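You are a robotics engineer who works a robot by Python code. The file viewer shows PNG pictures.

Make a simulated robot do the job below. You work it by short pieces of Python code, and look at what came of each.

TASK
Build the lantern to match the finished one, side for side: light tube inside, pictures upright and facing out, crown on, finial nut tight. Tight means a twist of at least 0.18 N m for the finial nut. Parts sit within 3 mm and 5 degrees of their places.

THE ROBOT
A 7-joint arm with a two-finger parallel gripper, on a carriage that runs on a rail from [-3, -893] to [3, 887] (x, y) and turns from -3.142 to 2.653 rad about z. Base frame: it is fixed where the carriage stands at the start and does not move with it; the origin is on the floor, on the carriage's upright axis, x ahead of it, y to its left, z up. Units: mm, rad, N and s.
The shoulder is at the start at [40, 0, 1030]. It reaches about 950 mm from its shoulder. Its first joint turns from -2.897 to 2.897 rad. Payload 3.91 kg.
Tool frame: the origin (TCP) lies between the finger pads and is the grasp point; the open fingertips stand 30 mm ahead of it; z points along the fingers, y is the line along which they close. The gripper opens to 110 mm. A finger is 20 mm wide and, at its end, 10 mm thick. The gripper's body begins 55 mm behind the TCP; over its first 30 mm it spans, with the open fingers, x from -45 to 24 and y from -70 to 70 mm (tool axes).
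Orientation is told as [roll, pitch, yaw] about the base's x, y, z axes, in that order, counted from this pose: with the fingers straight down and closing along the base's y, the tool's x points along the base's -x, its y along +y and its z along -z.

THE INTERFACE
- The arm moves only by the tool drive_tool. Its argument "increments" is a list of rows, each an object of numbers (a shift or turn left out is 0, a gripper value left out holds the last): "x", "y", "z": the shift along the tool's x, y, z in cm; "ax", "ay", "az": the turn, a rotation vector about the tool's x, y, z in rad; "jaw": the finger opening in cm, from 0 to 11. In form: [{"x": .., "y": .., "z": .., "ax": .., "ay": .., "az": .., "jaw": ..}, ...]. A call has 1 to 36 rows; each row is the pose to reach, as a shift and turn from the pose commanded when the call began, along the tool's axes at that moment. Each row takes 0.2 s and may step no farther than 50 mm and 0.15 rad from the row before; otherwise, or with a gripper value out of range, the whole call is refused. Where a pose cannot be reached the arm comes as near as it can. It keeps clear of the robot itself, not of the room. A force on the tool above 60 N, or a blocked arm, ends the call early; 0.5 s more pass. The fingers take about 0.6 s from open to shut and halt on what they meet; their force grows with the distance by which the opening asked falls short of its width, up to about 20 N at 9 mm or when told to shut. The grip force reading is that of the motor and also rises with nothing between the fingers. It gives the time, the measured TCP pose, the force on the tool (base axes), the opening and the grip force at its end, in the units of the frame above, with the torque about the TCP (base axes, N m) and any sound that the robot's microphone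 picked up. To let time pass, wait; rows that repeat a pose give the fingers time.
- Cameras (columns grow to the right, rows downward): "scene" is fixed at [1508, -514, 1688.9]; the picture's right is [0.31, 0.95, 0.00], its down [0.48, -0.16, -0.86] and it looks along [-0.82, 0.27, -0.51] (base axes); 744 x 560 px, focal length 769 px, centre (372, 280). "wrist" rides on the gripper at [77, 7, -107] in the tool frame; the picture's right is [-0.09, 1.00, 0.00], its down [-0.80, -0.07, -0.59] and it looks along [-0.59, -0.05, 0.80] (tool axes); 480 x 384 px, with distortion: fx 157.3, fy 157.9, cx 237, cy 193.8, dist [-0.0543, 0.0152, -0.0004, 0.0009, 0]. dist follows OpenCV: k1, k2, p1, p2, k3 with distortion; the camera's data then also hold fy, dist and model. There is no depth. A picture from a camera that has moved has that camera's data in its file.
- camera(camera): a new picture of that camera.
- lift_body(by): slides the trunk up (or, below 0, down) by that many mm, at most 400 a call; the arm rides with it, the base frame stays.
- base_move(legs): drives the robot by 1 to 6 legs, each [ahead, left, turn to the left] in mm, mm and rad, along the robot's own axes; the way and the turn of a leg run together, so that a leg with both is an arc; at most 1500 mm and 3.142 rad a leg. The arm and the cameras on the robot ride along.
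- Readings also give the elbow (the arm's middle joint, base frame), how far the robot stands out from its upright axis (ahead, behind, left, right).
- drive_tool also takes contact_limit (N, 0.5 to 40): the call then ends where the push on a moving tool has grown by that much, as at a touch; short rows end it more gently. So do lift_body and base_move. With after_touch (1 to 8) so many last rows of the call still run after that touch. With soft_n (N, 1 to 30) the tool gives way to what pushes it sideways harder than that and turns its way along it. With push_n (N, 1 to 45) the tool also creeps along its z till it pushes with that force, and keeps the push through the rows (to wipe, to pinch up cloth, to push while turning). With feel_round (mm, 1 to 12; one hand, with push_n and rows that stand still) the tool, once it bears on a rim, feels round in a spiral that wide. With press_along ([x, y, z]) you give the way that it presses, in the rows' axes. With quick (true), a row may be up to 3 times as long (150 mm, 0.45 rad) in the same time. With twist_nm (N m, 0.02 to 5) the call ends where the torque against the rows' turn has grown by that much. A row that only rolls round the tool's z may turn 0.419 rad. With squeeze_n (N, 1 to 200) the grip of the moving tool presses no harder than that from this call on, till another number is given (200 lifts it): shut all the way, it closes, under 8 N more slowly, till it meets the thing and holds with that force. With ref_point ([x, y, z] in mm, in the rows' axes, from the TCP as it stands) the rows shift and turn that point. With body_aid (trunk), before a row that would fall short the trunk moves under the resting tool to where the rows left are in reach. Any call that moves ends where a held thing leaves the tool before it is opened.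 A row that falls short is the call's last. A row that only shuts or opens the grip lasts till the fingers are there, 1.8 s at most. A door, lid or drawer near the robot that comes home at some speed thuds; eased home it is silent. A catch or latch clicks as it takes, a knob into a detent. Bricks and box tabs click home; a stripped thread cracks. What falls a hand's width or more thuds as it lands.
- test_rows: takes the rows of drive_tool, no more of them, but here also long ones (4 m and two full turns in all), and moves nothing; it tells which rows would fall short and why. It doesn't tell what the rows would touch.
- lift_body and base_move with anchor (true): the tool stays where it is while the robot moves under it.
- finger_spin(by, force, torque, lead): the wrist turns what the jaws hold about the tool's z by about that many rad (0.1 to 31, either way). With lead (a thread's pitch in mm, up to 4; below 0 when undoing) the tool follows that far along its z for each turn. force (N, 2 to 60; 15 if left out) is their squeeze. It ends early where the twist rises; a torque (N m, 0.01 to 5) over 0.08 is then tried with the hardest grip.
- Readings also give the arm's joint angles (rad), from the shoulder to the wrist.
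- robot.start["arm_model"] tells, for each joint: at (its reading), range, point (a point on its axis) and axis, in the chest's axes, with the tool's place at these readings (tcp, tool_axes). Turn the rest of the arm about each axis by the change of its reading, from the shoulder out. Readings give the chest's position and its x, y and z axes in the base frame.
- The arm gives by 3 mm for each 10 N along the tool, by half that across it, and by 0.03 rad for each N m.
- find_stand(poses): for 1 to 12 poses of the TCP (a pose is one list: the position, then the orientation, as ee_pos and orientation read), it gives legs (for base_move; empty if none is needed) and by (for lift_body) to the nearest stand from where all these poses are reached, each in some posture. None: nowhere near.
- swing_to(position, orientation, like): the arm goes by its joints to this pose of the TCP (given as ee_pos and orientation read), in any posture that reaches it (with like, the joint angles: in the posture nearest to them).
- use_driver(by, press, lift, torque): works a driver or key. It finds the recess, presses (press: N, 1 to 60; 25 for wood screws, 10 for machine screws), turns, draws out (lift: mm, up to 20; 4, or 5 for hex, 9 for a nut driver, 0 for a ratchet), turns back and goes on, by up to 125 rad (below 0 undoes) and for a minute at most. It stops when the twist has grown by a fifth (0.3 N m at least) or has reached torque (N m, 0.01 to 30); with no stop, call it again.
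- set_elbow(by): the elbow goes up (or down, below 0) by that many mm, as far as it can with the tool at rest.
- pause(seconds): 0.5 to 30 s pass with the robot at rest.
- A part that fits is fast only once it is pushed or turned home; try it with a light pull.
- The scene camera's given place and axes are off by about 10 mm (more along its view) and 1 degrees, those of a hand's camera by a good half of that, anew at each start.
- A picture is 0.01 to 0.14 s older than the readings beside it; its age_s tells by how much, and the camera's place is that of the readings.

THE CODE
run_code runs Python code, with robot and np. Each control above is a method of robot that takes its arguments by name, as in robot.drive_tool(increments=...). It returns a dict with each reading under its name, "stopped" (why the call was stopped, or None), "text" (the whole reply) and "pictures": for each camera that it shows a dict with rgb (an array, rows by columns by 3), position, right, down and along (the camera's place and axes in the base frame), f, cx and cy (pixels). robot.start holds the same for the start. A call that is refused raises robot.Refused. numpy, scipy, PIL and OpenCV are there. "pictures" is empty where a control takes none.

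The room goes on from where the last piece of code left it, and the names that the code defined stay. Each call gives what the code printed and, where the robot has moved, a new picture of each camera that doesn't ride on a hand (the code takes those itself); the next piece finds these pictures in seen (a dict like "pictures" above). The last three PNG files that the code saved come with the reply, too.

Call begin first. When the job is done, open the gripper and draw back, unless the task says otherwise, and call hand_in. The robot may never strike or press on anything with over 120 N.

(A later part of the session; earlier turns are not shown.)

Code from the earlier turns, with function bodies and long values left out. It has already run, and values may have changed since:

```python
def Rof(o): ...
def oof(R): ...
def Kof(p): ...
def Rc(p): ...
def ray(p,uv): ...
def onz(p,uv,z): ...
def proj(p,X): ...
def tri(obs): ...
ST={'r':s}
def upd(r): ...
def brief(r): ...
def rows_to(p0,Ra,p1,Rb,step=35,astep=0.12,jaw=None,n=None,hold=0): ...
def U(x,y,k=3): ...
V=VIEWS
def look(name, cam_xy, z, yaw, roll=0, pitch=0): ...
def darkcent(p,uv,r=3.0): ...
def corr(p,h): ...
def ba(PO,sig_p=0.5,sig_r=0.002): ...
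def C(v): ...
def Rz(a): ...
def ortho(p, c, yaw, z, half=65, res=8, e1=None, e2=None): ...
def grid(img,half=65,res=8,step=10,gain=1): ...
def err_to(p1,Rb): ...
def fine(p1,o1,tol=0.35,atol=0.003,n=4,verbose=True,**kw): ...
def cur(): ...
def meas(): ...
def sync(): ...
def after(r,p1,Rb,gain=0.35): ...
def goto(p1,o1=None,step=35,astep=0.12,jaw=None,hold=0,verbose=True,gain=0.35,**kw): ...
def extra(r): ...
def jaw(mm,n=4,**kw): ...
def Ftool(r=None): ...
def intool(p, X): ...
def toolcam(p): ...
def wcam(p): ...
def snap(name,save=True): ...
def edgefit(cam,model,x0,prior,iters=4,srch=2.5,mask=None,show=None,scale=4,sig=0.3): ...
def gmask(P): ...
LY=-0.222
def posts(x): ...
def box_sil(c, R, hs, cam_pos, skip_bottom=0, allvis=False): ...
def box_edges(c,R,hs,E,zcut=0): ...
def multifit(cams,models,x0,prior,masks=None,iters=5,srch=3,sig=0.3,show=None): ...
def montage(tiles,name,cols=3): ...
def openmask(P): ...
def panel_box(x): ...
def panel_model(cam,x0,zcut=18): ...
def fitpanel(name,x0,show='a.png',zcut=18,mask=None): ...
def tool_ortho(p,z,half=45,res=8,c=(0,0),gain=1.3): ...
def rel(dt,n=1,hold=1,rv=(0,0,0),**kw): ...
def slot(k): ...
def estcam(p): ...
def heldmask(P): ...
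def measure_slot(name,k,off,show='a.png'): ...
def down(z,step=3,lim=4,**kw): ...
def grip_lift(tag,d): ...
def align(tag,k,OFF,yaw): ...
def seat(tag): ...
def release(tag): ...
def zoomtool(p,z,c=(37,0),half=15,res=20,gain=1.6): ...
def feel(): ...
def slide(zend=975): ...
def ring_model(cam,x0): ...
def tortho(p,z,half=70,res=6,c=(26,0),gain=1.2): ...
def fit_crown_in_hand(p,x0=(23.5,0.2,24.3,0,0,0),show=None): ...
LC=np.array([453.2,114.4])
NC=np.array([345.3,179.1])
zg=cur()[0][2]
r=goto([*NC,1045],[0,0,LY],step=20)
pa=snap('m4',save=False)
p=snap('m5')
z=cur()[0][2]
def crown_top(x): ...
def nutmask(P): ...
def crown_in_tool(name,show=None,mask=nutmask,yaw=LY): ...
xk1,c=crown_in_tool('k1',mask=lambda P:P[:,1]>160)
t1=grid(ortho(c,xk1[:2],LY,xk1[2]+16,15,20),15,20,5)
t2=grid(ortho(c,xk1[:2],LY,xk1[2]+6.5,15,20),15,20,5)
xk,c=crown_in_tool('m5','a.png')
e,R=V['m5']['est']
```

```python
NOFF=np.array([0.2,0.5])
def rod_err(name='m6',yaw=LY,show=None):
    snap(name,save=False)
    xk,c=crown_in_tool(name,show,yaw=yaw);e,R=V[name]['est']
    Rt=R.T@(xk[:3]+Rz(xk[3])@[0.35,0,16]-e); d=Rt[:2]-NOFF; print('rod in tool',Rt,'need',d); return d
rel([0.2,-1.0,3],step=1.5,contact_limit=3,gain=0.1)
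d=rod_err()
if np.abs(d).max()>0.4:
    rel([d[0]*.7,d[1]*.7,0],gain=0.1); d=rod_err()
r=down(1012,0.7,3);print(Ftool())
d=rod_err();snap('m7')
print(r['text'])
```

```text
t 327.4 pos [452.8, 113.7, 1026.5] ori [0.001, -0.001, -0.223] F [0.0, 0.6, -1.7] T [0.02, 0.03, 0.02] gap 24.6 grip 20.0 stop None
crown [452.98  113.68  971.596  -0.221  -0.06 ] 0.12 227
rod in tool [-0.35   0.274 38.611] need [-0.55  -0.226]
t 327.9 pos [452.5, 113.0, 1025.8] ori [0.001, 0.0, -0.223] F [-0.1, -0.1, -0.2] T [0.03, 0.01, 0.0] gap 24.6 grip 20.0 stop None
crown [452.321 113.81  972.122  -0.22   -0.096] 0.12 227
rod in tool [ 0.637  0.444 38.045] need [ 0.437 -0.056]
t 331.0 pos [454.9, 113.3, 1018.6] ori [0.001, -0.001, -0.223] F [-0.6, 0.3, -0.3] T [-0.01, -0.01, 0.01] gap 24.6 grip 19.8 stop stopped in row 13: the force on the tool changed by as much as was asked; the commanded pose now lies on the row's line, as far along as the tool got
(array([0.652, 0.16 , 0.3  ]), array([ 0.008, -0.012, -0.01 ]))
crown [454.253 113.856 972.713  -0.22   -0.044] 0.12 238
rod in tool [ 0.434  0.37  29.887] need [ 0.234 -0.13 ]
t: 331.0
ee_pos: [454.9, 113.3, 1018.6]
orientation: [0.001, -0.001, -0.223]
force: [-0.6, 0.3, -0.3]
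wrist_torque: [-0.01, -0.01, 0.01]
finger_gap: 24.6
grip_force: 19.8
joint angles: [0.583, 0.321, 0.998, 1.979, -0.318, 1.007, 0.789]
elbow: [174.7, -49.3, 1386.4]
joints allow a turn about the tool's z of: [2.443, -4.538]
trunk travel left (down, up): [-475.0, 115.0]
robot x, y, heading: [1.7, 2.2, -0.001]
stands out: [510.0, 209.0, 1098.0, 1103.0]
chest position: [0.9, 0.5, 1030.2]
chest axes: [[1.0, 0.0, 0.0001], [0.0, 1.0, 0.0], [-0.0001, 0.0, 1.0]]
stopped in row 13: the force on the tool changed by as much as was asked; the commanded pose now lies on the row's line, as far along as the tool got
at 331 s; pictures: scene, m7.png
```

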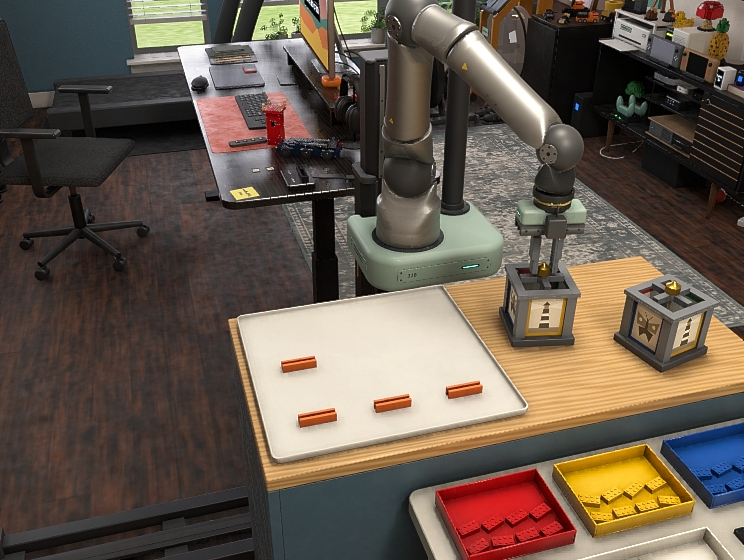

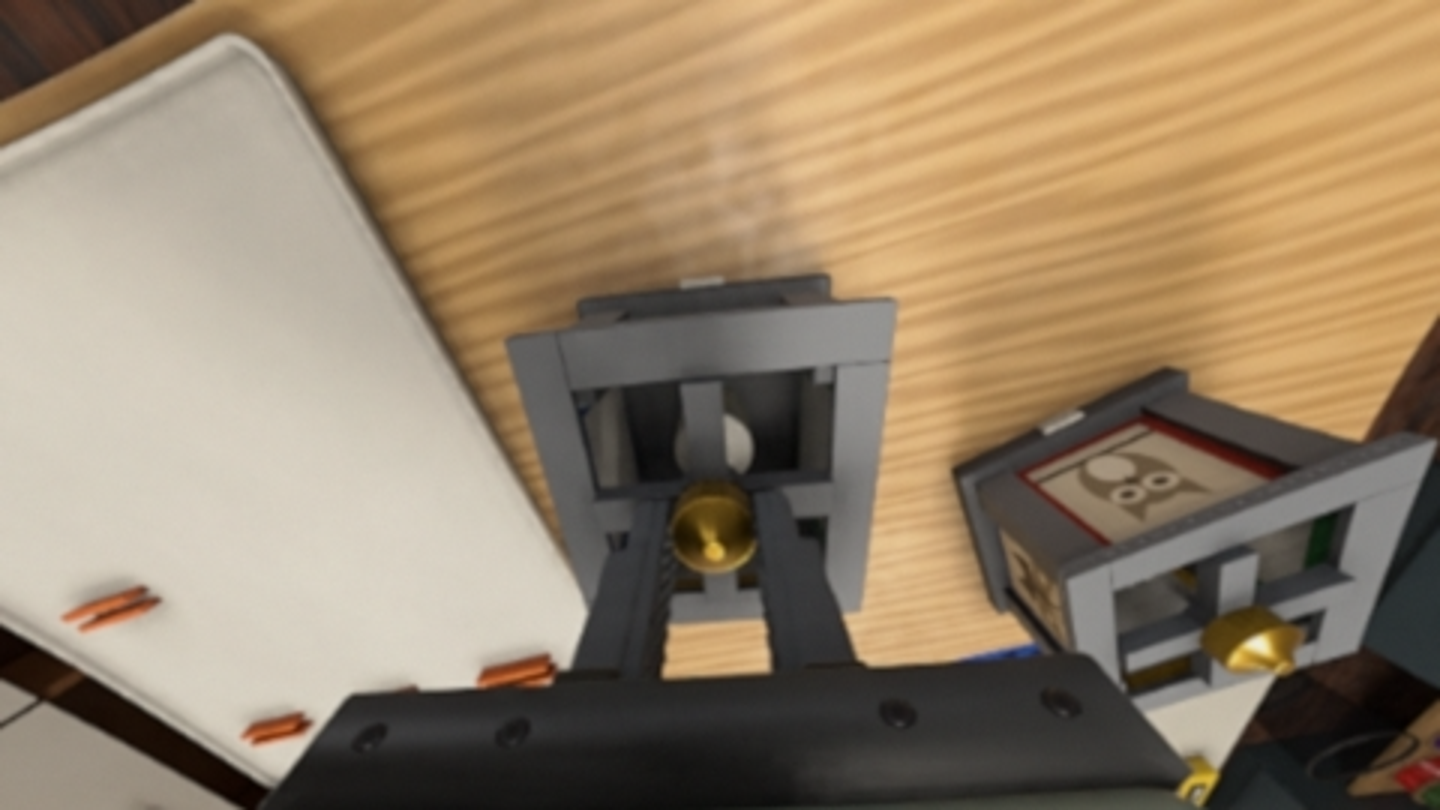

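```python
def spin(a,step=0.2,hold=0,**kw):
    n=int(np.ceil(abs(a)/step))
    rows=[dict(az=float(a*(i+1)/n)) for i in range(n)]+[dict(az=float(a))]*hold
    r=upd(robot.drive_tool(increments=rows,**kw)); sync(); brief(r); extra(r); return r
def nutstate(name='m8',show=None):
    e,R=cur();yaw=oof(R)[2]; k=np.round((yaw-LY)/(np.pi/2)); 
    snap(name)
    xk,c=crown_in_tool(name,show,yaw=LY+k*np.pi/2);Rt=R.T@(xk[:3]+[0,0,16]-e);print('crown yaw',round(xk[3]-k*np.pi/2,4),'rod in tool',Rt); return Rt
r=spin(-np.pi/2,push_n=2,hold=2);print(r['text']);nutstate()
r=spin(np.pi,push_n=3,twist_nm=0.15,hold=2);print(r['text']);nutstate()
```

```text
t 333.2 pos [453.9, 114.0, 1017.9] ori [0.006, -0.003, 1.349] F [-2.1, 3.0, 0.7] T [0.01, 0.01, -0.31] gap 24.2 grip 19.8 stop None
t: 333.2
ee_pos: [453.9, 114.0, 1017.9]
orientation: [0.006, -0.003, 1.349]
force: [-2.1, 3.0, 0.7]
mean force: [-2.29, 2.54, 0.49]
wrist_torque: [0.01, 0.01, -0.31]
finger_gap: 24.2
grip_force: 19.8
joint angles: [0.775, 0.506, 1.316, 1.976, -0.55, 1.098, -0.567]
elbow: [205.5, -107.9, 1359.1]
joints allow a turn about the tool's z of: [4.014, -2.967]
trunk travel left (down, up): [-475.0, 115.0]
robot x, y, heading: [1.7, 2.2, -0.001]
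stands out: [514.0, 209.0, 1098.0, 1103.0]
chest position: [0.8, 0.7, 1030.2]
chest axes: [[1.0, 0.0, 0.0002], [0.0, 1.0, -0.0002], [-0.0002, 0.0002, 1.0]]
crown [452.739 114.104 973.517   1.355  -0.326] 0.12 241
crown yaw -0.2161 rod in tool [ 0.24   0.986 28.389]
t 337.0 pos [453.2, 112.3, 1016.7] ori [-0.004, 0.001, -1.786] F [-2.4, 1.2, 3.7] T [0.04, 0.07, 0.0] gap 24.2 grip 19.6 stop None
t: 337.0
ee_pos: [453.2, 112.3, 1016.7]
orientation: [-0.004, 0.001, -1.786]
force: [-2.4, 1.2, 3.7]
mean force: [-3.26, 0.59, 1.92]
wrist_torque: [0.04, 0.07, 0.0]
finger_gap: 24.2
grip_force: 19.6
joint angles: [0.232, 0.229, 0.564, 1.981, -0.141, 0.974, 2.187]
elbow: [160.3, -6.0, 1393.0]
joints allow a turn about the tool's z of: [0.873, -6.109]
trunk travel left (down, up): [-475.0, 115.0]
robot x, y, heading: [1.7, 2.2, -0.001]
stands out: [513.0, 209.0, 1098.0, 1103.0]
chest position: [0.6, 0.5, 1030.2]
chest axes: [[1.0, 0.0, 0.0003], [0.0, 1.0, 0.0], [-0.0003, 0.0, 1.0]]
crown [452.967 112.55  972.313  -1.791  -0.069] 0.13 246
crown yaw -0.2199 rod in tool [ 0.166 -0.168 28.388]
at 337 s; pictures: scene, m8.png
```

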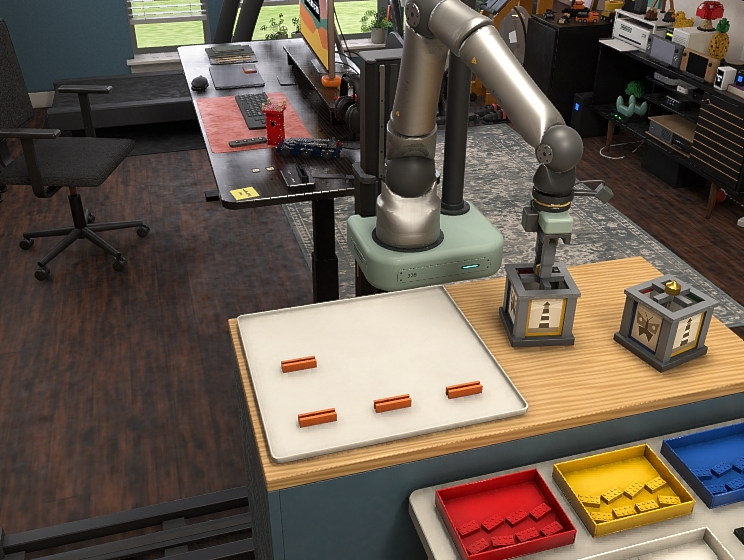

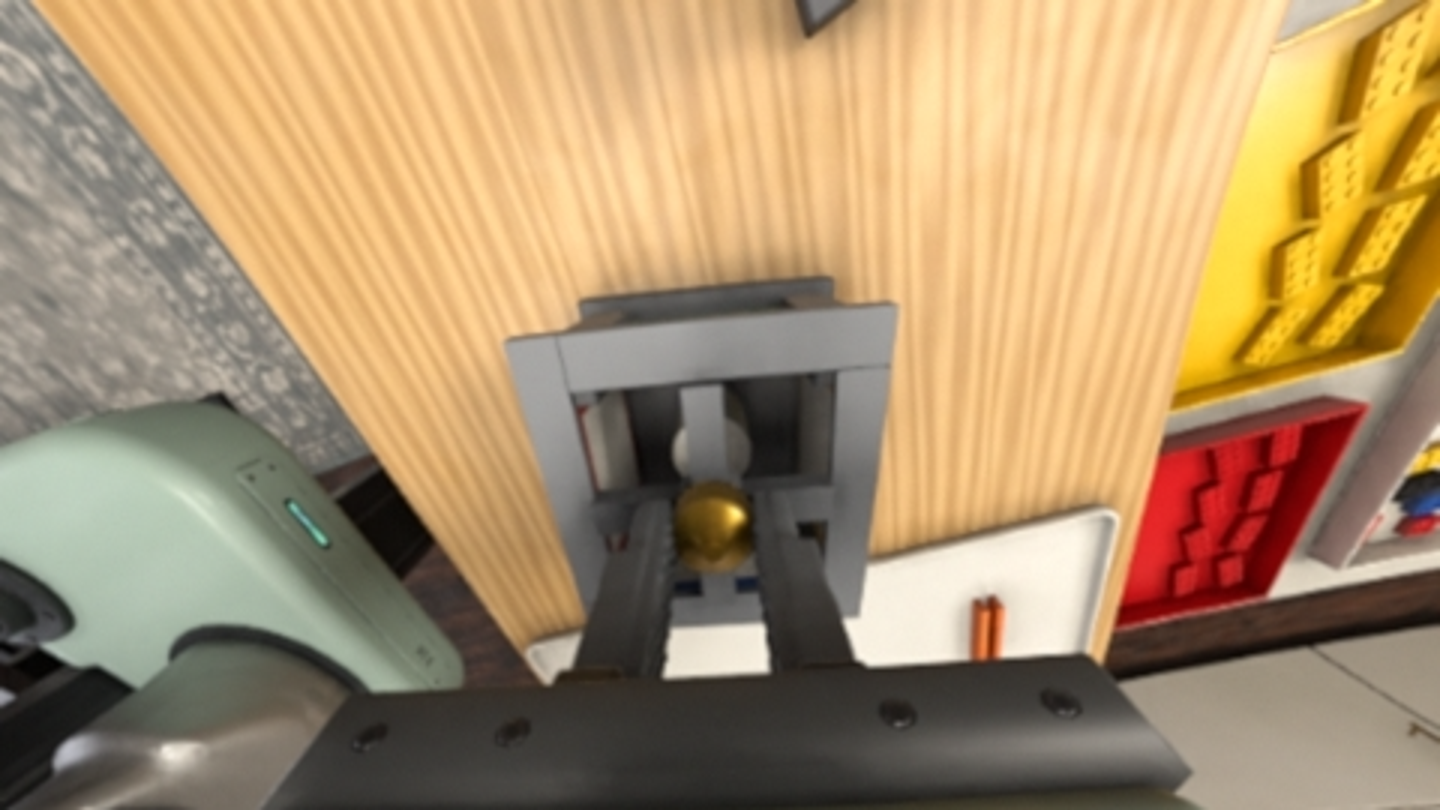

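```python
def relieve():
    F=np.array(ST['r'].get('mean force',ST['r']['force']),float); p0,Ra=cur()
    c=np.clip(F[:2]*0.15,-0.7,0.7)
    if np.linalg.norm(F[:2])>1.5: goto(p0+np.r_[c,0],Ra,hold=2,gain=0)
def stroke(a=1.5*np.pi,tw=0.1):
    jaw(33,2)
    spin(-a,step=0.3,hold=1)
    jaw(0,4)
    r=upd(robot.pause(seconds=0.5));brief(r);relieve()
    r=spin(a,step=0.18,push_n=2,twist_nm=tw,hold=2)
    print('mean',r.get('mean force'))
    return r
relieve()
r=stroke();nutstate()
if not r['stopped']:
    r=stroke();nutstate()
```

```text
t 337.7 pos [453.1, 112.3, 1016.7] ori [-0.002, 0.001, -1.786] F [-1.1, -0.3, 2.2] T [0.02, 0.04, 0.02] gap 24.2 grip 20.2 stop None
t 338.5 pos [453.1, 112.9, 1015.1] ori [-0.002, 0.001, -1.786] F [-0.5, 0.7, -0.1] T [-0.02, 0.0, -0.02] gap 32.9 grip 0.0 stop None
t 342.2 pos [452.3, 113.5, 1014.6] ori [0.0, 0.0, 2.927] F [-0.1, 0.6, 0.0] T [0.0, -0.02, 0.02] gap 32.9 grip 0.1 stop None
t 343.4 pos [452.2, 113.1, 1014.6] ori [0.0, -0.002, 2.927] F [0.1, 0.3, 0.1] T [-0.01, 0.02, 0.01] gap 24.0 grip 19.8 stop None
t 343.9 pos [452.2, 113.1, 1014.6] ori [-0.001, -0.002, 2.927] F [-0.3, 0.3, 0.1] T [0.03, -0.03, -0.03] gap 24.0 grip 20.0 stop None
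t 349.9 pos [453.0, 114.0, 1013.9] ori [-0.002, 0.001, -1.794] F [-3.0, 0.5, 4.0] T [-0.01, 0.04, 0.04] gap 24.0 grip 20.0 stop None
mean [-2.83, 0.78, 1.79]
crown [452.713 113.476 971.509  -1.792  -0.024] 0.13 247
crown yaw -0.2209 rod in tool [-0.601 -0.111 26.391]
t 351.1 pos [453.0, 114.0, 1014.0] ori [-0.001, 0.002, -1.798] F [0.9, 0.7, 0.7] T [0.0, 0.01, -0.01] gap 32.8 grip 0.1 stop None
t 354.8 pos [453.8, 113.2, 1013.5] ori [0.001, 0.0, 2.925] F [-0.1, 0.0, -0.1] T [0.01, -0.02, -0.02] gap 32.8 grip 0.0 stop None
t 356.0 pos [453.9, 113.3, 1013.4] ori [0.001, 0.0, 2.923] F [-0.5, 1.5, 1.3] T [-0.01, 0.02, 0.02] gap 24.1 grip 19.9 stop None
t 356.5 pos [453.9, 113.3, 1013.4] ori [0.001, 0.0, 2.923] F [-0.3, 0.2, 0.6] T [0.01, 0.01, -0.02] gap 24.1 grip 19.7 stop None
t 362.5 pos [452.7, 113.4, 1012.6] ori [-0.002, 0.003, -1.799] F [-0.6, 2.4, 2.7] T [0.06, 0.05, 0.01] gap 23.9 grip 20.1 stop None
mean [-1.5, 3.22, 2.03]
crown [452.36  112.514 971.904  -1.793  -0.057] 0.13 250
crown yaw -0.222 rod in tool [-1.014 -0.081 24.693]
at 363 s; pictures: scene, m8.png
```

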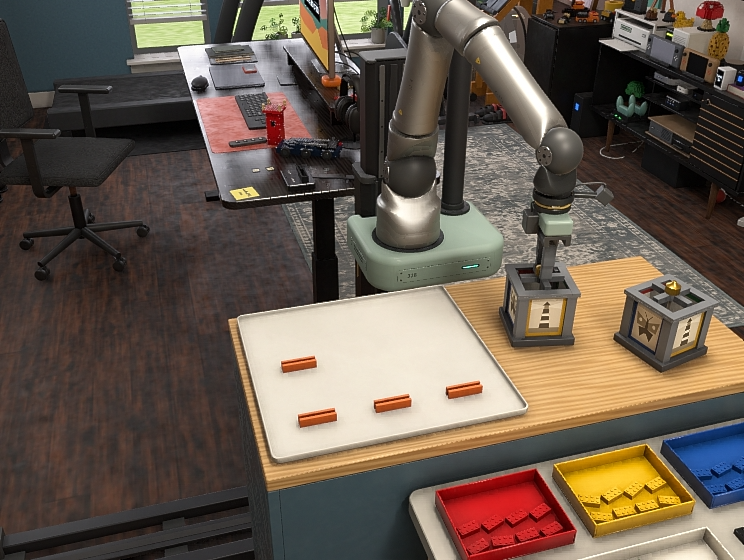

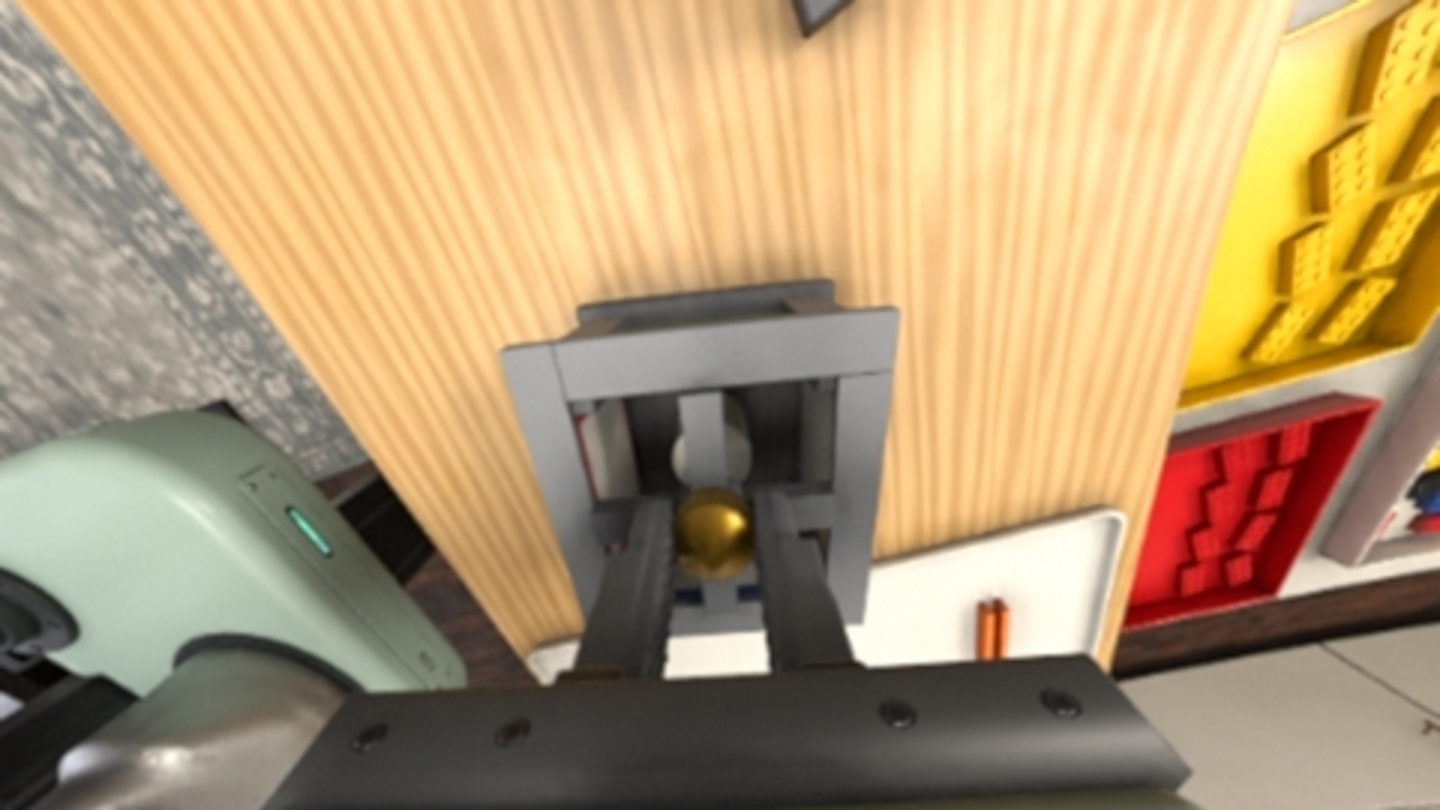

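```python
def stroke(a=1.5*np.pi,tw=0.1,lift=0.8,step=0.14):
    jaw(33,2)
    rel([0,0,-lift],gain=0,hold=1)
    spin(-a,step=0.3,hold=1)
    jaw(0,4)
    r=upd(robot.pause(seconds=0.5));brief(r);relieve()
    r=spin(a,step=step,push_n=2,twist_nm=tw,hold=2)
    print('mean',r.get('mean force'))
    return r
r=stroke(lift=1.2);nutstate()
print(r['text'])
```

```text
t 363.7 pos [452.7, 113.5, 1012.6] ori [-0.005, 0.004, -1.801] F [0.3, -0.5, -0.3] T [0.01, 0.06, 0.01] gap 33.1 grip 0.1 stop None
t 364.2 pos [453.4, 112.7, 1013.4] ori [-0.005, 0.003, -1.793] F [-1.7, 0.5, 0.0] T [-0.02, -0.02, -0.01] gap 33.1 grip 0.2 stop None
t 368.1 pos [454.7, 113.0, 1013.2] ori [0.006, 0.0, 2.925] F [0.1, 0.4, -0.4] T [-0.01, -0.02, 0.02] gap 33.1 grip 0.1 stop None
t 369.2 pos [454.8, 113.4, 1013.3] ori [0.006, 0.0, 2.927] F [-0.3, 1.4, -0.5] T [-0.02, -0.06, 0.02] gap 24.0 grip 19.9 stop None
t 369.7 pos [454.8, 113.4, 1013.3] ori [0.006, 0.0, 2.925] F [0.1, 0.6, 0.5] T [0.13, 0.03, -0.05] gap 24.0 grip 19.8 stop None
t 370.4 pos [454.8, 113.4, 1013.3] ori [0.006, 0.0, 2.925] F [0.9, 1.4, 1.1] T [0.02, -0.05, -0.03] gap 24.0 grip 20.5 stop None
t 377.8 pos [453.3, 113.9, 1013.6] ori [-0.004, 0.002, -1.79] F [-3.5, 3.6, 3.1] T [0.06, 0.22, -0.02] gap 23.9 grip 19.9 stop None
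mean [-2.96, 2.95, 2.39]
crown [452.715 112.539 973.305  -1.79   -0.054] 0.12 245
crown yaw -0.2194 rod in tool [-1.504 -0.178 24.293]
t: 377.8
ee_pos: [453.3, 113.9, 1013.6]
orientation: [-0.004, 0.002, -1.79]
force: [-3.5, 3.6, 3.1]
mean force: [-2.96, 2.95, 2.39]
wrist_torque: [0.06, 0.22, -0.02]
finger_gap: 23.9
grip_force: 19.9
joint angles: [-0.017, 0.209, 0.281, 1.983, -0.065, 0.96, 2.121]
elbow: [152.6, 10.7, 1392.3]
joints allow a turn about the tool's z of: [0.873, -6.109]
trunk travel left (down, up): [-475.0, 115.0]
robot x, y, heading: [1.7, 2.2, -0.001]
stands out: [513.0, 209.0, 1098.0, 1103.0]
chest position: [-0.1, -0.1, 1029.1]
chest axes: [[1.0, 0.0, 0.0003], [0.0, 1.0, -0.0002], [-0.0003, 0.0002, 1.0]]
at 378 s; pictures: scene, m8.png
```

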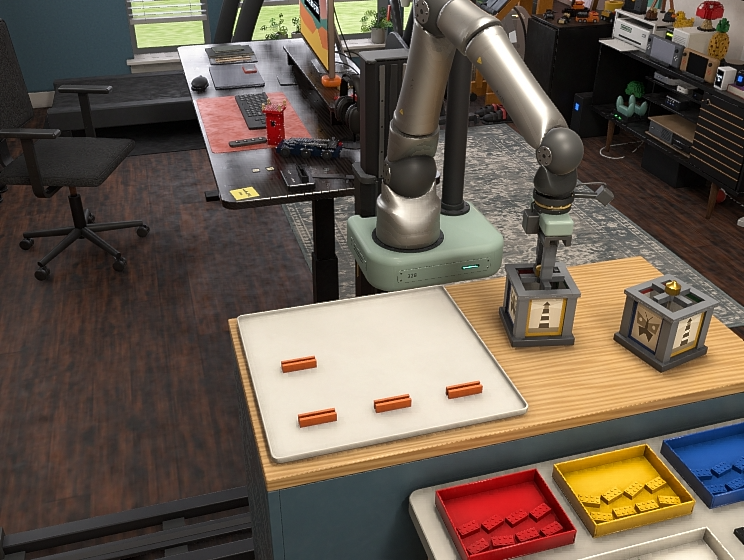

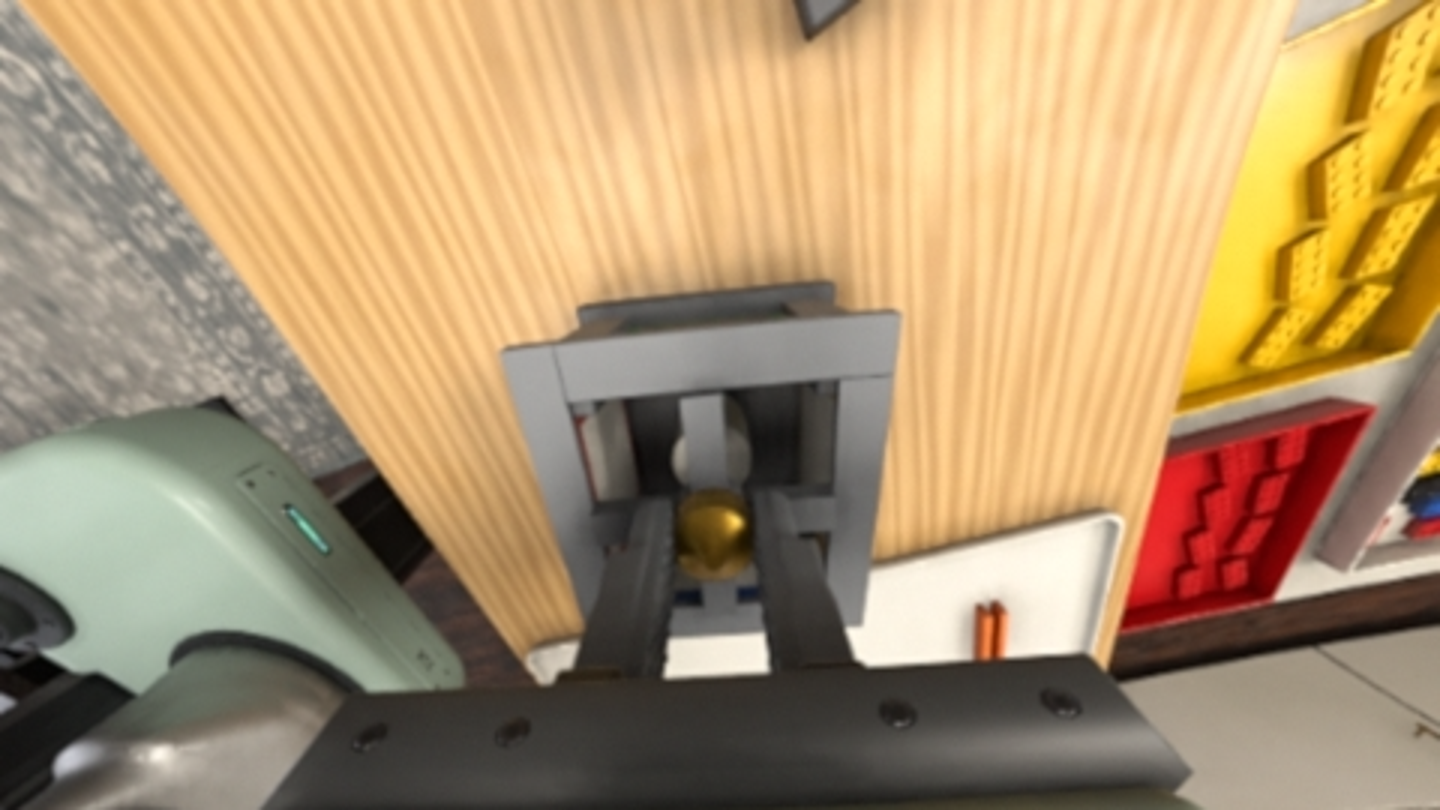

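```python
def nutmask(P):
    x=P[:,0];y=P[:,1];a=np.abs(x-237.5)
    return (y>215)|((y>159)&(a<34+(y-160)*0.4)&~((y>195)&(a<12)))
def nutstate(name='m8',show=None):
    e,R=cur();yaw=oof(R)[2]; k=np.round((yaw-LY)/(np.pi/2))
    snap(name)
    xk,c=crown_in_tool(name,show,mask=nutmask,yaw=LY+k*np.pi/2);Rt=R.T@(xk[:3]+[0,0,16]-e);print('crown yaw',round(xk[3]-k*np.pi/2,4),'rod in tool',Rt); return Rt
def stroke(a=1.5*np.pi,tw=0.1,step=0.14,zrod=24.8):
    jaw(33,2)
    rel([0,0,-0.7],gain=0,hold=1)
    spin(-a,step=0.3,hold=1)
    Rt=nutstate()
    d=np.clip(np.array([Rt[0]-0.1,Rt[1]-0.3,(Rt[2]-zrod)*0.7]),-1.5,1.5)
    if np.abs(d).max()>0.4: rel(d*0.8,gain=0,hold=1)
    jaw(0,4)
    r=upd(robot.pause(seconds=0.5));brief(r);relieve()
    r=spin(a,step=step,push_n=2,twist_nm=tw,hold=2)
    print('mean',r.get('mean force'))
    nutstate()
    return r
for i in range(2):
    r=stroke()
    if r['stopped']: break
print(r['text'])
```

```text
t 379.0 pos [453.3, 114.0, 1013.7] ori [-0.003, 0.004, -1.794] F [0.2, 0.0, 0.7] T [-0.02, -0.02, -0.01] gap 32.7 grip 0.0 stop None
t 379.9 pos [455.3, 111.4, 1011.1] ori [-0.004, 0.004, -1.794] F [-0.3, -0.1, -0.3] T [0.03, 0.01, -0.01] gap 32.7 grip 0.1 stop None
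t 383.6 pos [453.7, 112.1, 1012.1] ori [0.007, 0.003, 2.926] F [0.5, -0.9, -0.2] T [-0.01, -0.05, -0.01] gap 32.7 grip 0.1 stop None
crown [451.99  112.512 972.547   2.924  -0.324] 0.12 228
crown yaw -0.2176 rod in tool [-1.829 -0.201 23.547]
t 384.2 pos [453.3, 114.2, 1013.0] ori [0.007, 0.003, 2.924] F [-0.4, 0.0, 0.2] T [0.0, -0.02, 0.0] gap 32.7 grip 0.1 stop None
t 385.3 pos [453.3, 113.7, 1013.0] ori [0.007, 0.003, 2.924] F [-0.6, 0.1, -0.2] T [0.03, 0.01, 0.0] gap 23.8 grip 19.8 stop None
t 385.8 pos [453.3, 113.7, 1013.0] ori [0.005, 0.003, 2.924] F [0.2, 0.2, -0.3] T [0.02, 0.03, -0.02] gap 23.8 grip 20.1 stop None
t 393.3 pos [452.8, 114.1, 1011.6] ori [0.002, 0.001, -1.795] F [-0.5, -0.4, -0.4] T [-0.01, 0.02, -0.02] gap 23.8 grip 20.4 stop None
mean [0.78, -0.42, 1.92]
crown [452.645 113.608 970.978  -1.792  -0.068] 0.12 230
crown yaw -0.2214 rod in tool [-0.539 -0.091 24.621]
t 394.1 pos [452.7, 114.2, 1011.6] ori [0.002, 0.001, -1.793] F [-0.6, 0.2, -0.6] T [-0.02, 0.03, -0.01] gap 32.7 grip 0.0 stop None
t 394.6 pos [452.8, 114.1, 1011.7] ori [0.002, 0.001, -1.793] F [-0.6, 0.8, 0.4] T [-0.01, -0.01, 0.01] gap 32.7 grip 0.0 stop None
t 398.4 pos [453.1, 113.9, 1011.8] ori [0.001, -0.002, 2.925] F [-0.2, 0.6, -0.2] T [-0.02, 0.01, 0.02] gap 32.7 grip 0.0 stop None
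crown [451.883 113.74  971.7     2.92   -0.329] 0.12 231
crown yaw -0.2213 rod in tool [-1.106  0.394 24.103]
t 398.8 pos [452.0, 114.1, 1012.7] ori [0.001, -0.002, 2.924] F [-0.4, -0.3, 0.3] T [0.03, 0.01, 0.04] gap 32.7 grip 0.0 stop None
t 400.0 pos [452.0, 114.1, 1012.6] ori [0.002, 0.0, 2.921] F [-1.3, 0.2, -0.4] T [0.03, 0.01, -0.04] gap 23.7 grip 19.8 stop None
t 400.5 pos [452.0, 114.1, 1012.6] ori [0.002, 0.0, 2.921] F [0.4, -0.2, 0.2] T [-0.01, 0.02, -0.06] gap 23.7 grip 20.0 stop None
t 405.6 pos [454.4, 112.8, 1012.8] ori [0.0, 0.0, -0.087] F [0.2, 0.7, 0.0] T [-0.03, -0.03, -0.01] gap 23.7 grip 20.2 stop stopped in row 23: the torque grew by the amount asked; the commanded pose is now the measured one
mean None
crown [453.514 113.284 972.627  -0.221  -0.151] 0.12 226
crown yaw -0.2208 rod in tool [ 0.925  0.405 24.173]
t: 405.6
ee_pos: [454.4, 112.8, 1012.8]
orientation: [0.0, 0.0, -0.087]
force: [0.2, 0.7, 0.0]
wrist_torque: [-0.03, -0.03, -0.01]
finger_gap: 23.7
grip_force: 20.2
joint angles: [0.066, 0.213, 0.377, 1.986, -0.096, 0.956, 0.445]
elbow: [157.7, 6.0, 1392.6]
joints allow a turn about the tool's z of: [2.618, -4.363]
trunk travel left (down, up): [-475.0, 115.0]
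robot x, y, heading: [1.7, 2.2, -0.001]
stands out: [508.0, 209.0, 1098.0, 1103.0]
chest position: [0.2, -0.3, 1029.4]
chest axes: [[1.0, 0.0001, 0.0], [-0.0001, 1.0, 0.0], [0.0, 0.0, 1.0]]
stopped in row 23: the torque grew by the amount asked; the commanded pose is now the measured one
at 406 s; pictures: scene, m8.png
```

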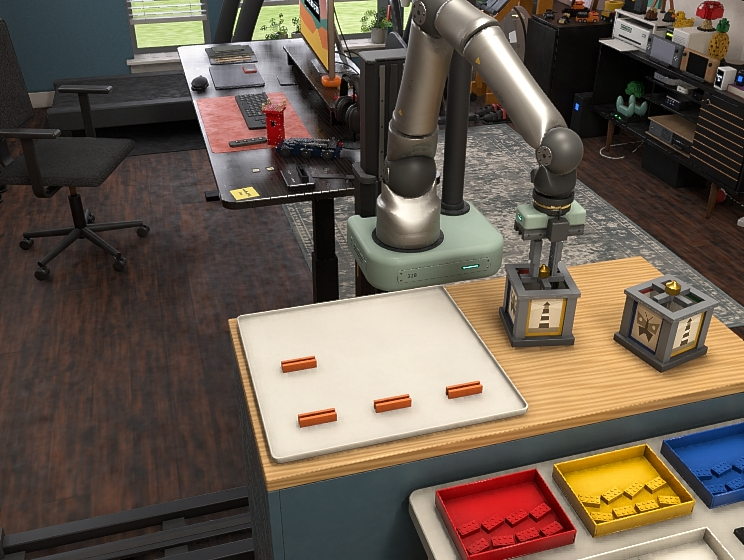

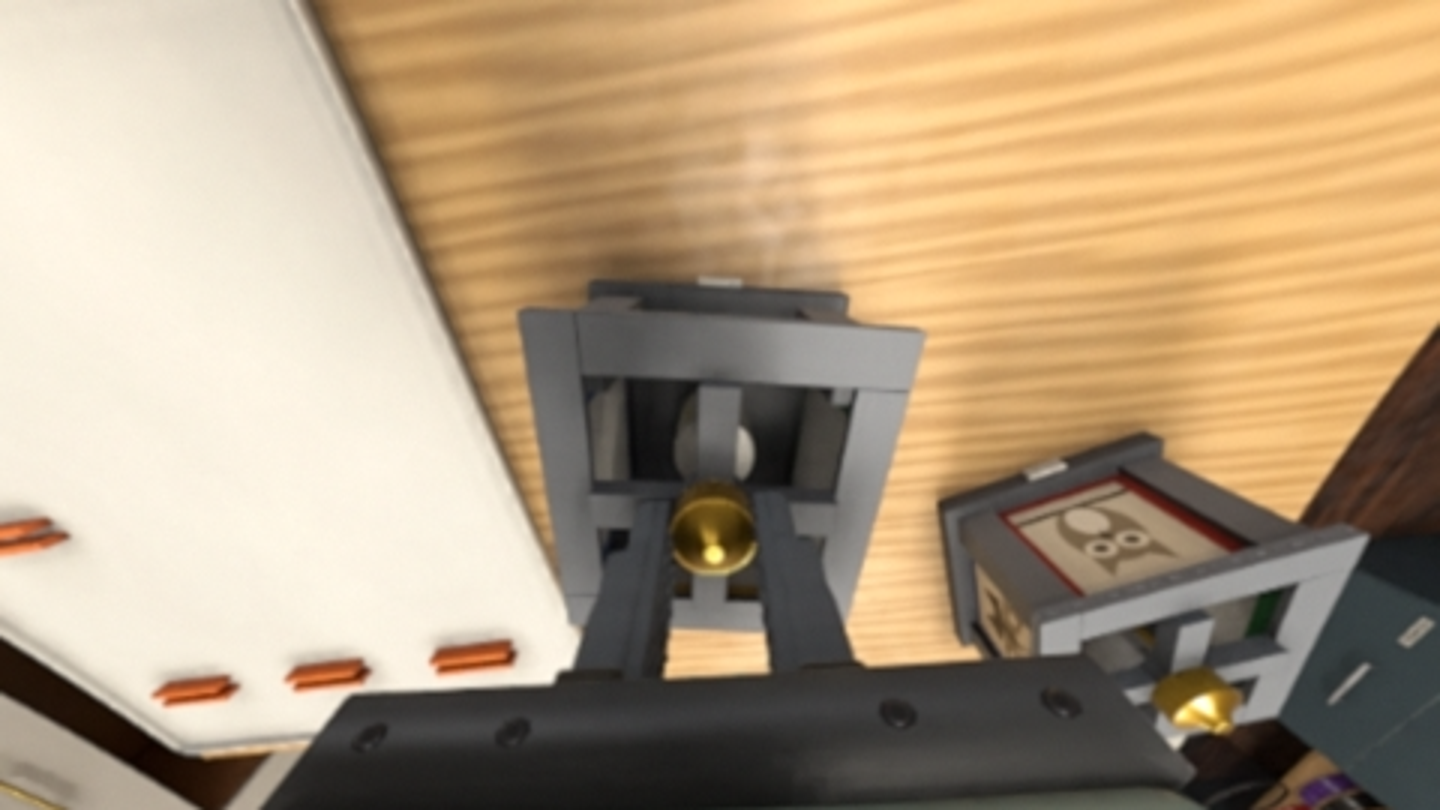

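```python
def tz(n=3):
    v=[ST['r']['wrist_torque'][2]]
    for i in range(n): v.append(upd(robot.pause(seconds=0.5))['wrist_torque'][2])
    return float(np.mean(v))
for i in range(14):
    r=upd(robot.drive_tool(increments=[dict(az=0.02),dict(az=0.04),dict(az=0.04)]));extra(r)
    t=tz(); print(i,'yaw',r['orientation'][2],'Tz',round(t,3),'F',ST['r']['force'],'gap',r['finger_gap'],r['stopped'])
    if t>0.24: break
sync();nutstate()
```

```text
0 yaw -0.123 Tz 0.045 F [-0.2, -0.8, -0.6] gap 23.7 None
1 yaw -0.159 Tz 0.07 F [0.1, -0.1, 0.3] gap 23.7 None
2 yaw -0.202 Tz 0.083 F [-0.1, -0.3, 0.8] gap 23.7 None
3 yaw -0.237 Tz 0.103 F [0.1, -0.4, 0.0] gap 23.7 None
4 yaw -0.282 Tz 0.08 F [-0.7, 0.6, -0.7] gap 23.7 None
5 yaw -0.321 Tz 0.08 F [-0.8, -0.5, 0.4] gap 23.7 None
6 yaw -0.36 Tz 0.107 F [-1.6, -2.7, -0.7] gap 23.7 None
7 yaw -0.402 Tz 0.092 F [-0.9, 0.5, 0.2] gap 23.7 None
8 yaw -0.44 Tz 0.117 F [2.7, 0.1, -0.4] gap 23.7 None
9 yaw -0.48 Tz 0.128 F [2.7, -0.7, -0.5] gap 23.7 None
10 yaw -0.515 Tz 0.152 F [0.1, -3.1, -1.0] gap 23.7 None
11 yaw -0.557 Tz 0.09 F [-2.0, -0.4, -1.3] gap 23.7 None
12 yaw -0.593 Tz 0.142 F [-1.0, 0.0, -0.8] gap 23.7 None
13 yaw -0.641 Tz 0.142 F [-1.0, 0.0, -0.3] gap 23.7 None
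crown [453.894 112.93  971.683  -0.22    0.339] 0.12 219
crown yaw -0.2202 rod in tool [ 0.608  0.151 25.216]
at 438 s; pictures: scene, m8.png
```

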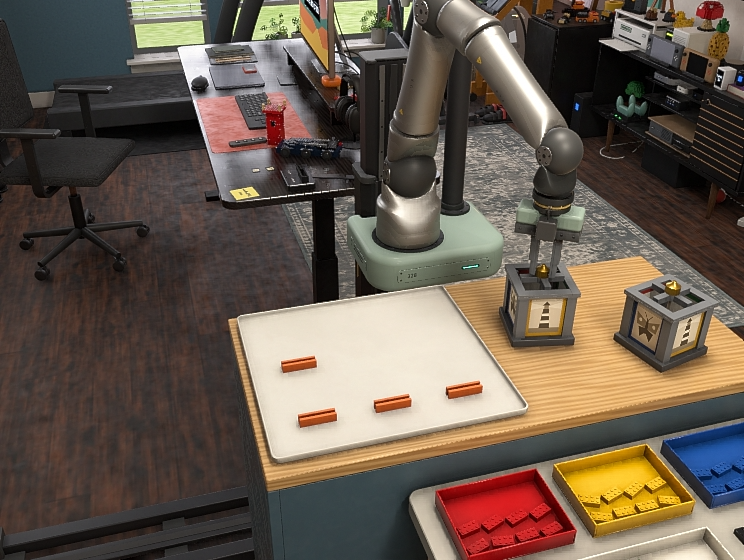

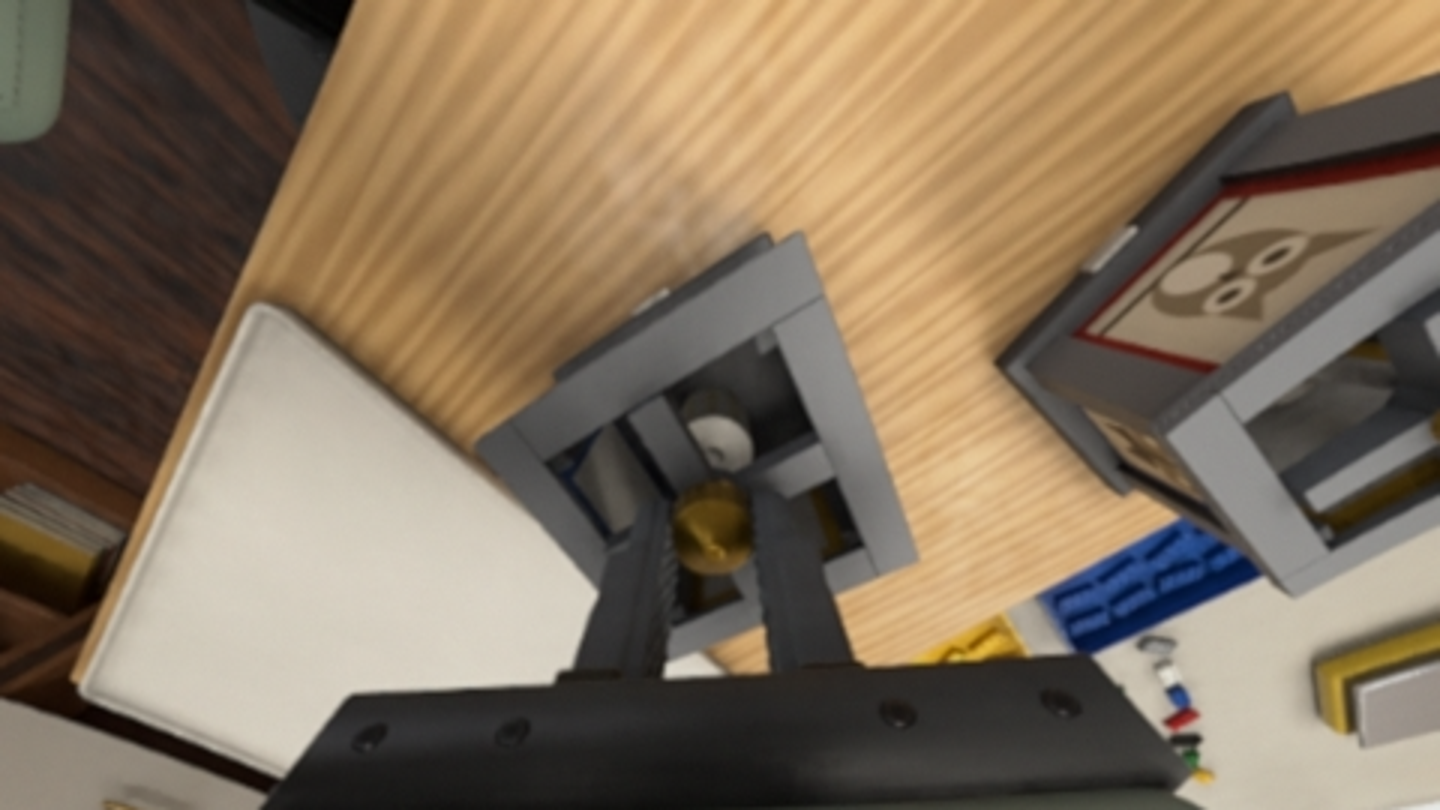

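```python
last=0
for i in range(16):
    r=upd(robot.drive_tool(increments=[dict(az=0.03),dict(az=0.06),dict(az=0.06)]));extra(r)
    t=tz(4); print(i,'yaw',r['orientation'][2],'Tz',round(t,3),'F',ST['r']['force'],'gap',r['finger_gap'],r['stopped'])
    if t>0.245 or r['stopped']: break
sync();nutstate()
```

```text
0 yaw -0.699 Tz 0.146 F [-0.2, 0.0, 0.2] gap 23.7 None
1 yaw -0.758 Tz 0.128 F [-0.6, 0.7, -0.1] gap 23.7 None
2 yaw -0.819 Tz 0.158 F [-1.6, -0.1, 0.1] gap 23.7 None
3 yaw -0.877 Tz 0.128 F [-0.9, 0.9, -0.5] gap 23.7 None
4 yaw -0.936 Tz 0.164 F [-1.0, -1.5, -0.1] gap 23.7 None
5 yaw -0.994 Tz 0.132 F [-0.9, -0.1, 0.7] gap 23.7 None
6 yaw -1.057 Tz 0.15 F [-1.0, 1.4, -3.6] gap 23.7 None
7 yaw -1.118 Tz 0.144 F [-1.4, -0.6, 0.0] gap 23.9 None
8 yaw -1.173 Tz 0.134 F [-1.6, 0.0, 0.2] gap 24.2 None
9 yaw -1.236 Tz 0.15 F [-2.6, -0.4, 0.7] gap 24.5 None
10 yaw -1.297 Tz 0.142 F [-4.4, -1.6, -0.2] gap 25.2 None
11 yaw -1.359 Tz 0.11 F [-4.0, -1.0, -0.6] gap 25.0 None
12 yaw -1.416 Tz 0.13 F [-3.9, -1.9, 0.7] gap 25.4 None
13 yaw -1.476 Tz 0.108 F [-1.8, -2.3, 0.3] gap 25.4 None
14 yaw -1.544 Tz 0.042 F [-5.2, -1.3, -0.3] gap 25.4 None
15 yaw -1.602 Tz 0.042 F [-4.2, -1.2, 0.0] gap 25.3 None
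crown [452.49  114.159 972.947  -1.803  -0.362] 0.12 232
crown yaw -0.2325 rod in tool [ 0.674 -0.228 25.753]
at 482 s; pictures: scene, m8.png
```

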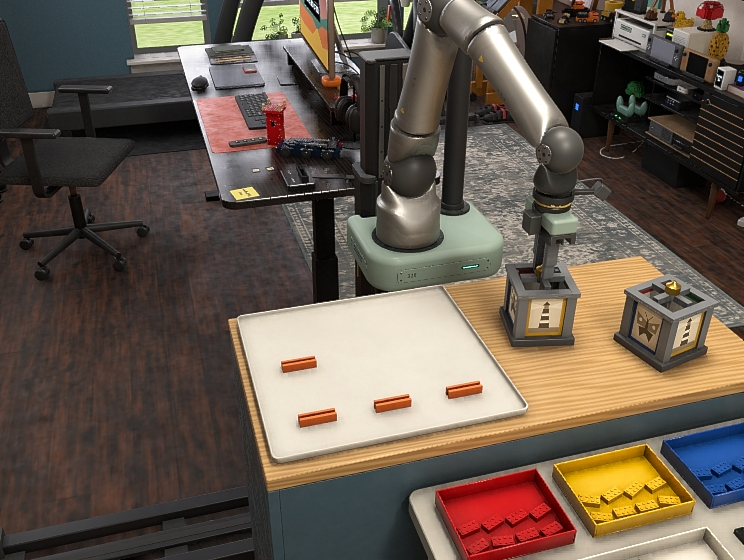

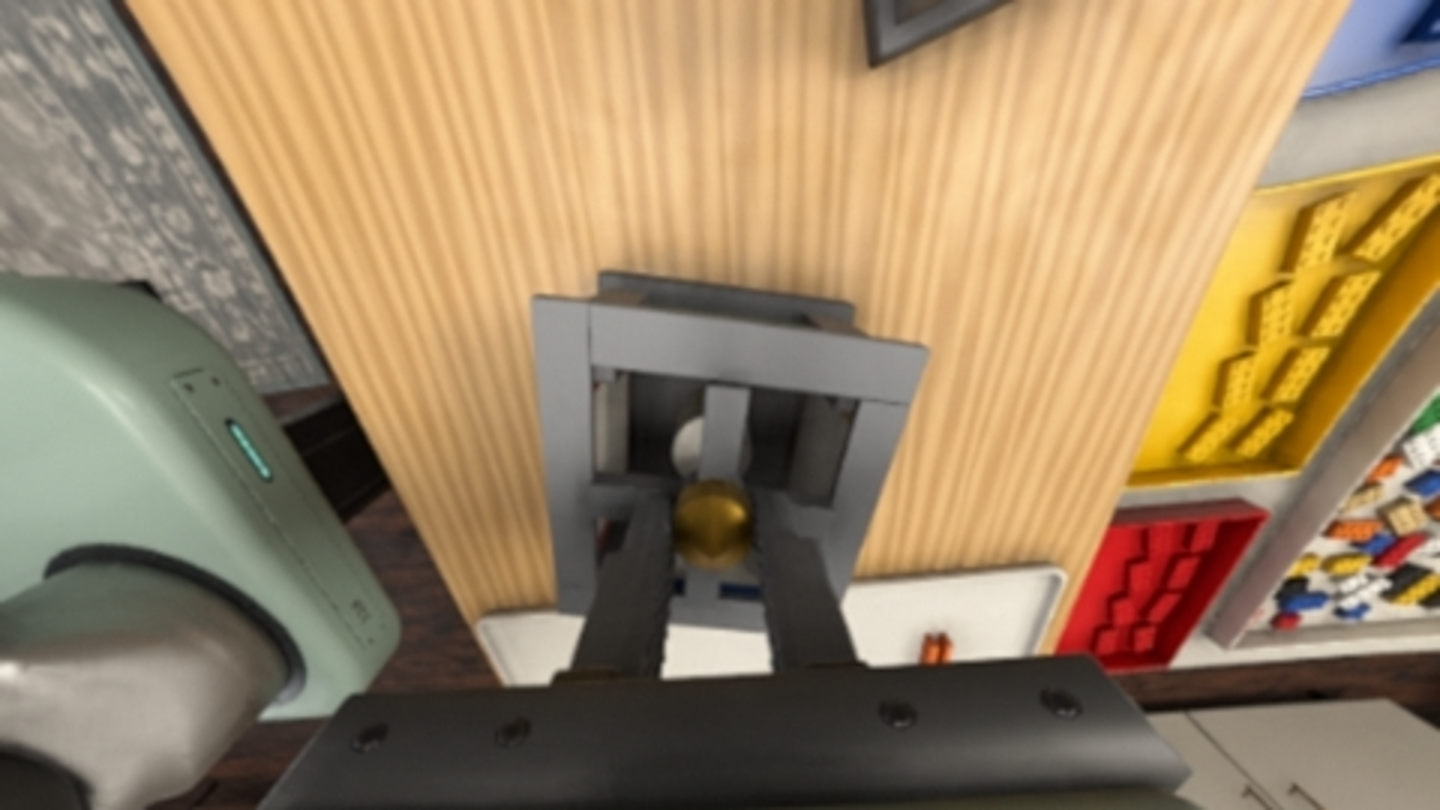

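```python
def extra(r):
    known=('t:','ee_pos','orientation','force','mean force','wrist_torque','finger_gap','grip_force','joint','elbow','trunk','robot x','stands out','chest','stopped in')
    for l in r['text'].split('\n'):
        if not l.startswith(known): print('   !!',l)
print(ST['r']['text'])
jaw(33,2)
p0,Ra=cur()
goto(p0,[0,0,-0.295],hold=1,gain=0.2)
Rt=nutstate()
d=np.clip(np.array([Rt[0]-0.1,Rt[1]-0.3,(Rt[2]-23.2)]),-2.5,2.5);print(d)
rel(d*0.9,gain=0,hold=1,step=0.7,contact_limit=4)
Rt=nutstate()
jaw(0,4,squeeze_n=200)
r=upd(robot.pause(seconds=0.5));brief(r);extra(r)
```

```text
t: 481.8
ee_pos: [452.8, 113.5, 1014.7]
orientation: [-0.004, -0.001, -1.603]
force: [-4.2, -1.2, 0.0]
mean force: [-4.51, -1.7, 0.07]
wrist_torque: [-0.03, 0.09, 0.03]
finger_gap: 24.8
grip_force: 20.1
joint angles: [-0.119, 0.202, 0.168, 1.981, -0.042, 0.965, 1.911]
elbow: [151.3, 20.0, 1394.6]
trunk travel left (down, up): [-475.0, 115.0]
robot x, y, heading: [1.7, 2.2, -0.001]
stands out: [510.0, 209.0, 1098.0, 1103.0]
chest position: [-0.0, -0.4, 1029.4]
chest axes: [[1.0, 0.0, 0.0002], [0.0, 1.0, 0.0001], [-0.0002, -0.0001, 1.0]]
t 483.5 pos [452.2, 114.1, 1012.1] ori [-0.004, -0.001, -1.603] F [0.7, 0.1, -0.6] T [-0.01, 0.02, 0.01] gap 32.8 grip 0.1 stop None
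t 486.1 pos [454.4, 114.4, 1012.6] ori [0.0, -0.003, -0.293] F [-0.5, 0.8, 0.2] T [-0.01, 0.0, -0.03] gap 32.8 grip 0.0 stop None
crown [453.082 114.791 972.869  -0.236  -0.037] 0.12 227
crown yaw -0.236 rod in tool [ 1.008  0.389 24.361]
[0.908 0.089 1.161]
t 486.8 pos [452.8, 112.9, 1010.8] ori [-0.002, -0.004, -0.297] F [0.6, -0.3, 0.1] T [0.0, -0.02, -0.02] gap 32.8 grip 0.0 stop None
crown [453.4   114.863 972.939  -0.233  -0.053] 0.12 226
crown yaw -0.2331 rod in tool [-0.093  0.471 23.245]
t 488.0 pos [452.8, 112.9, 1010.8] ori [-0.002, -0.004, -0.297] F [-0.6, -0.7, 0.9] T [0.02, -0.01, -0.02] gap 24.0 grip 20.5 stop None
t 488.5 pos [452.8, 112.9, 1010.8] ori [-0.002, -0.004, -0.297] F [-0.3, 0.3, 0.8] T [-0.08, -0.01, 0.01] gap 24.0 grip 19.9 stop None
at 489 s; pictures: scene, m8.png
```

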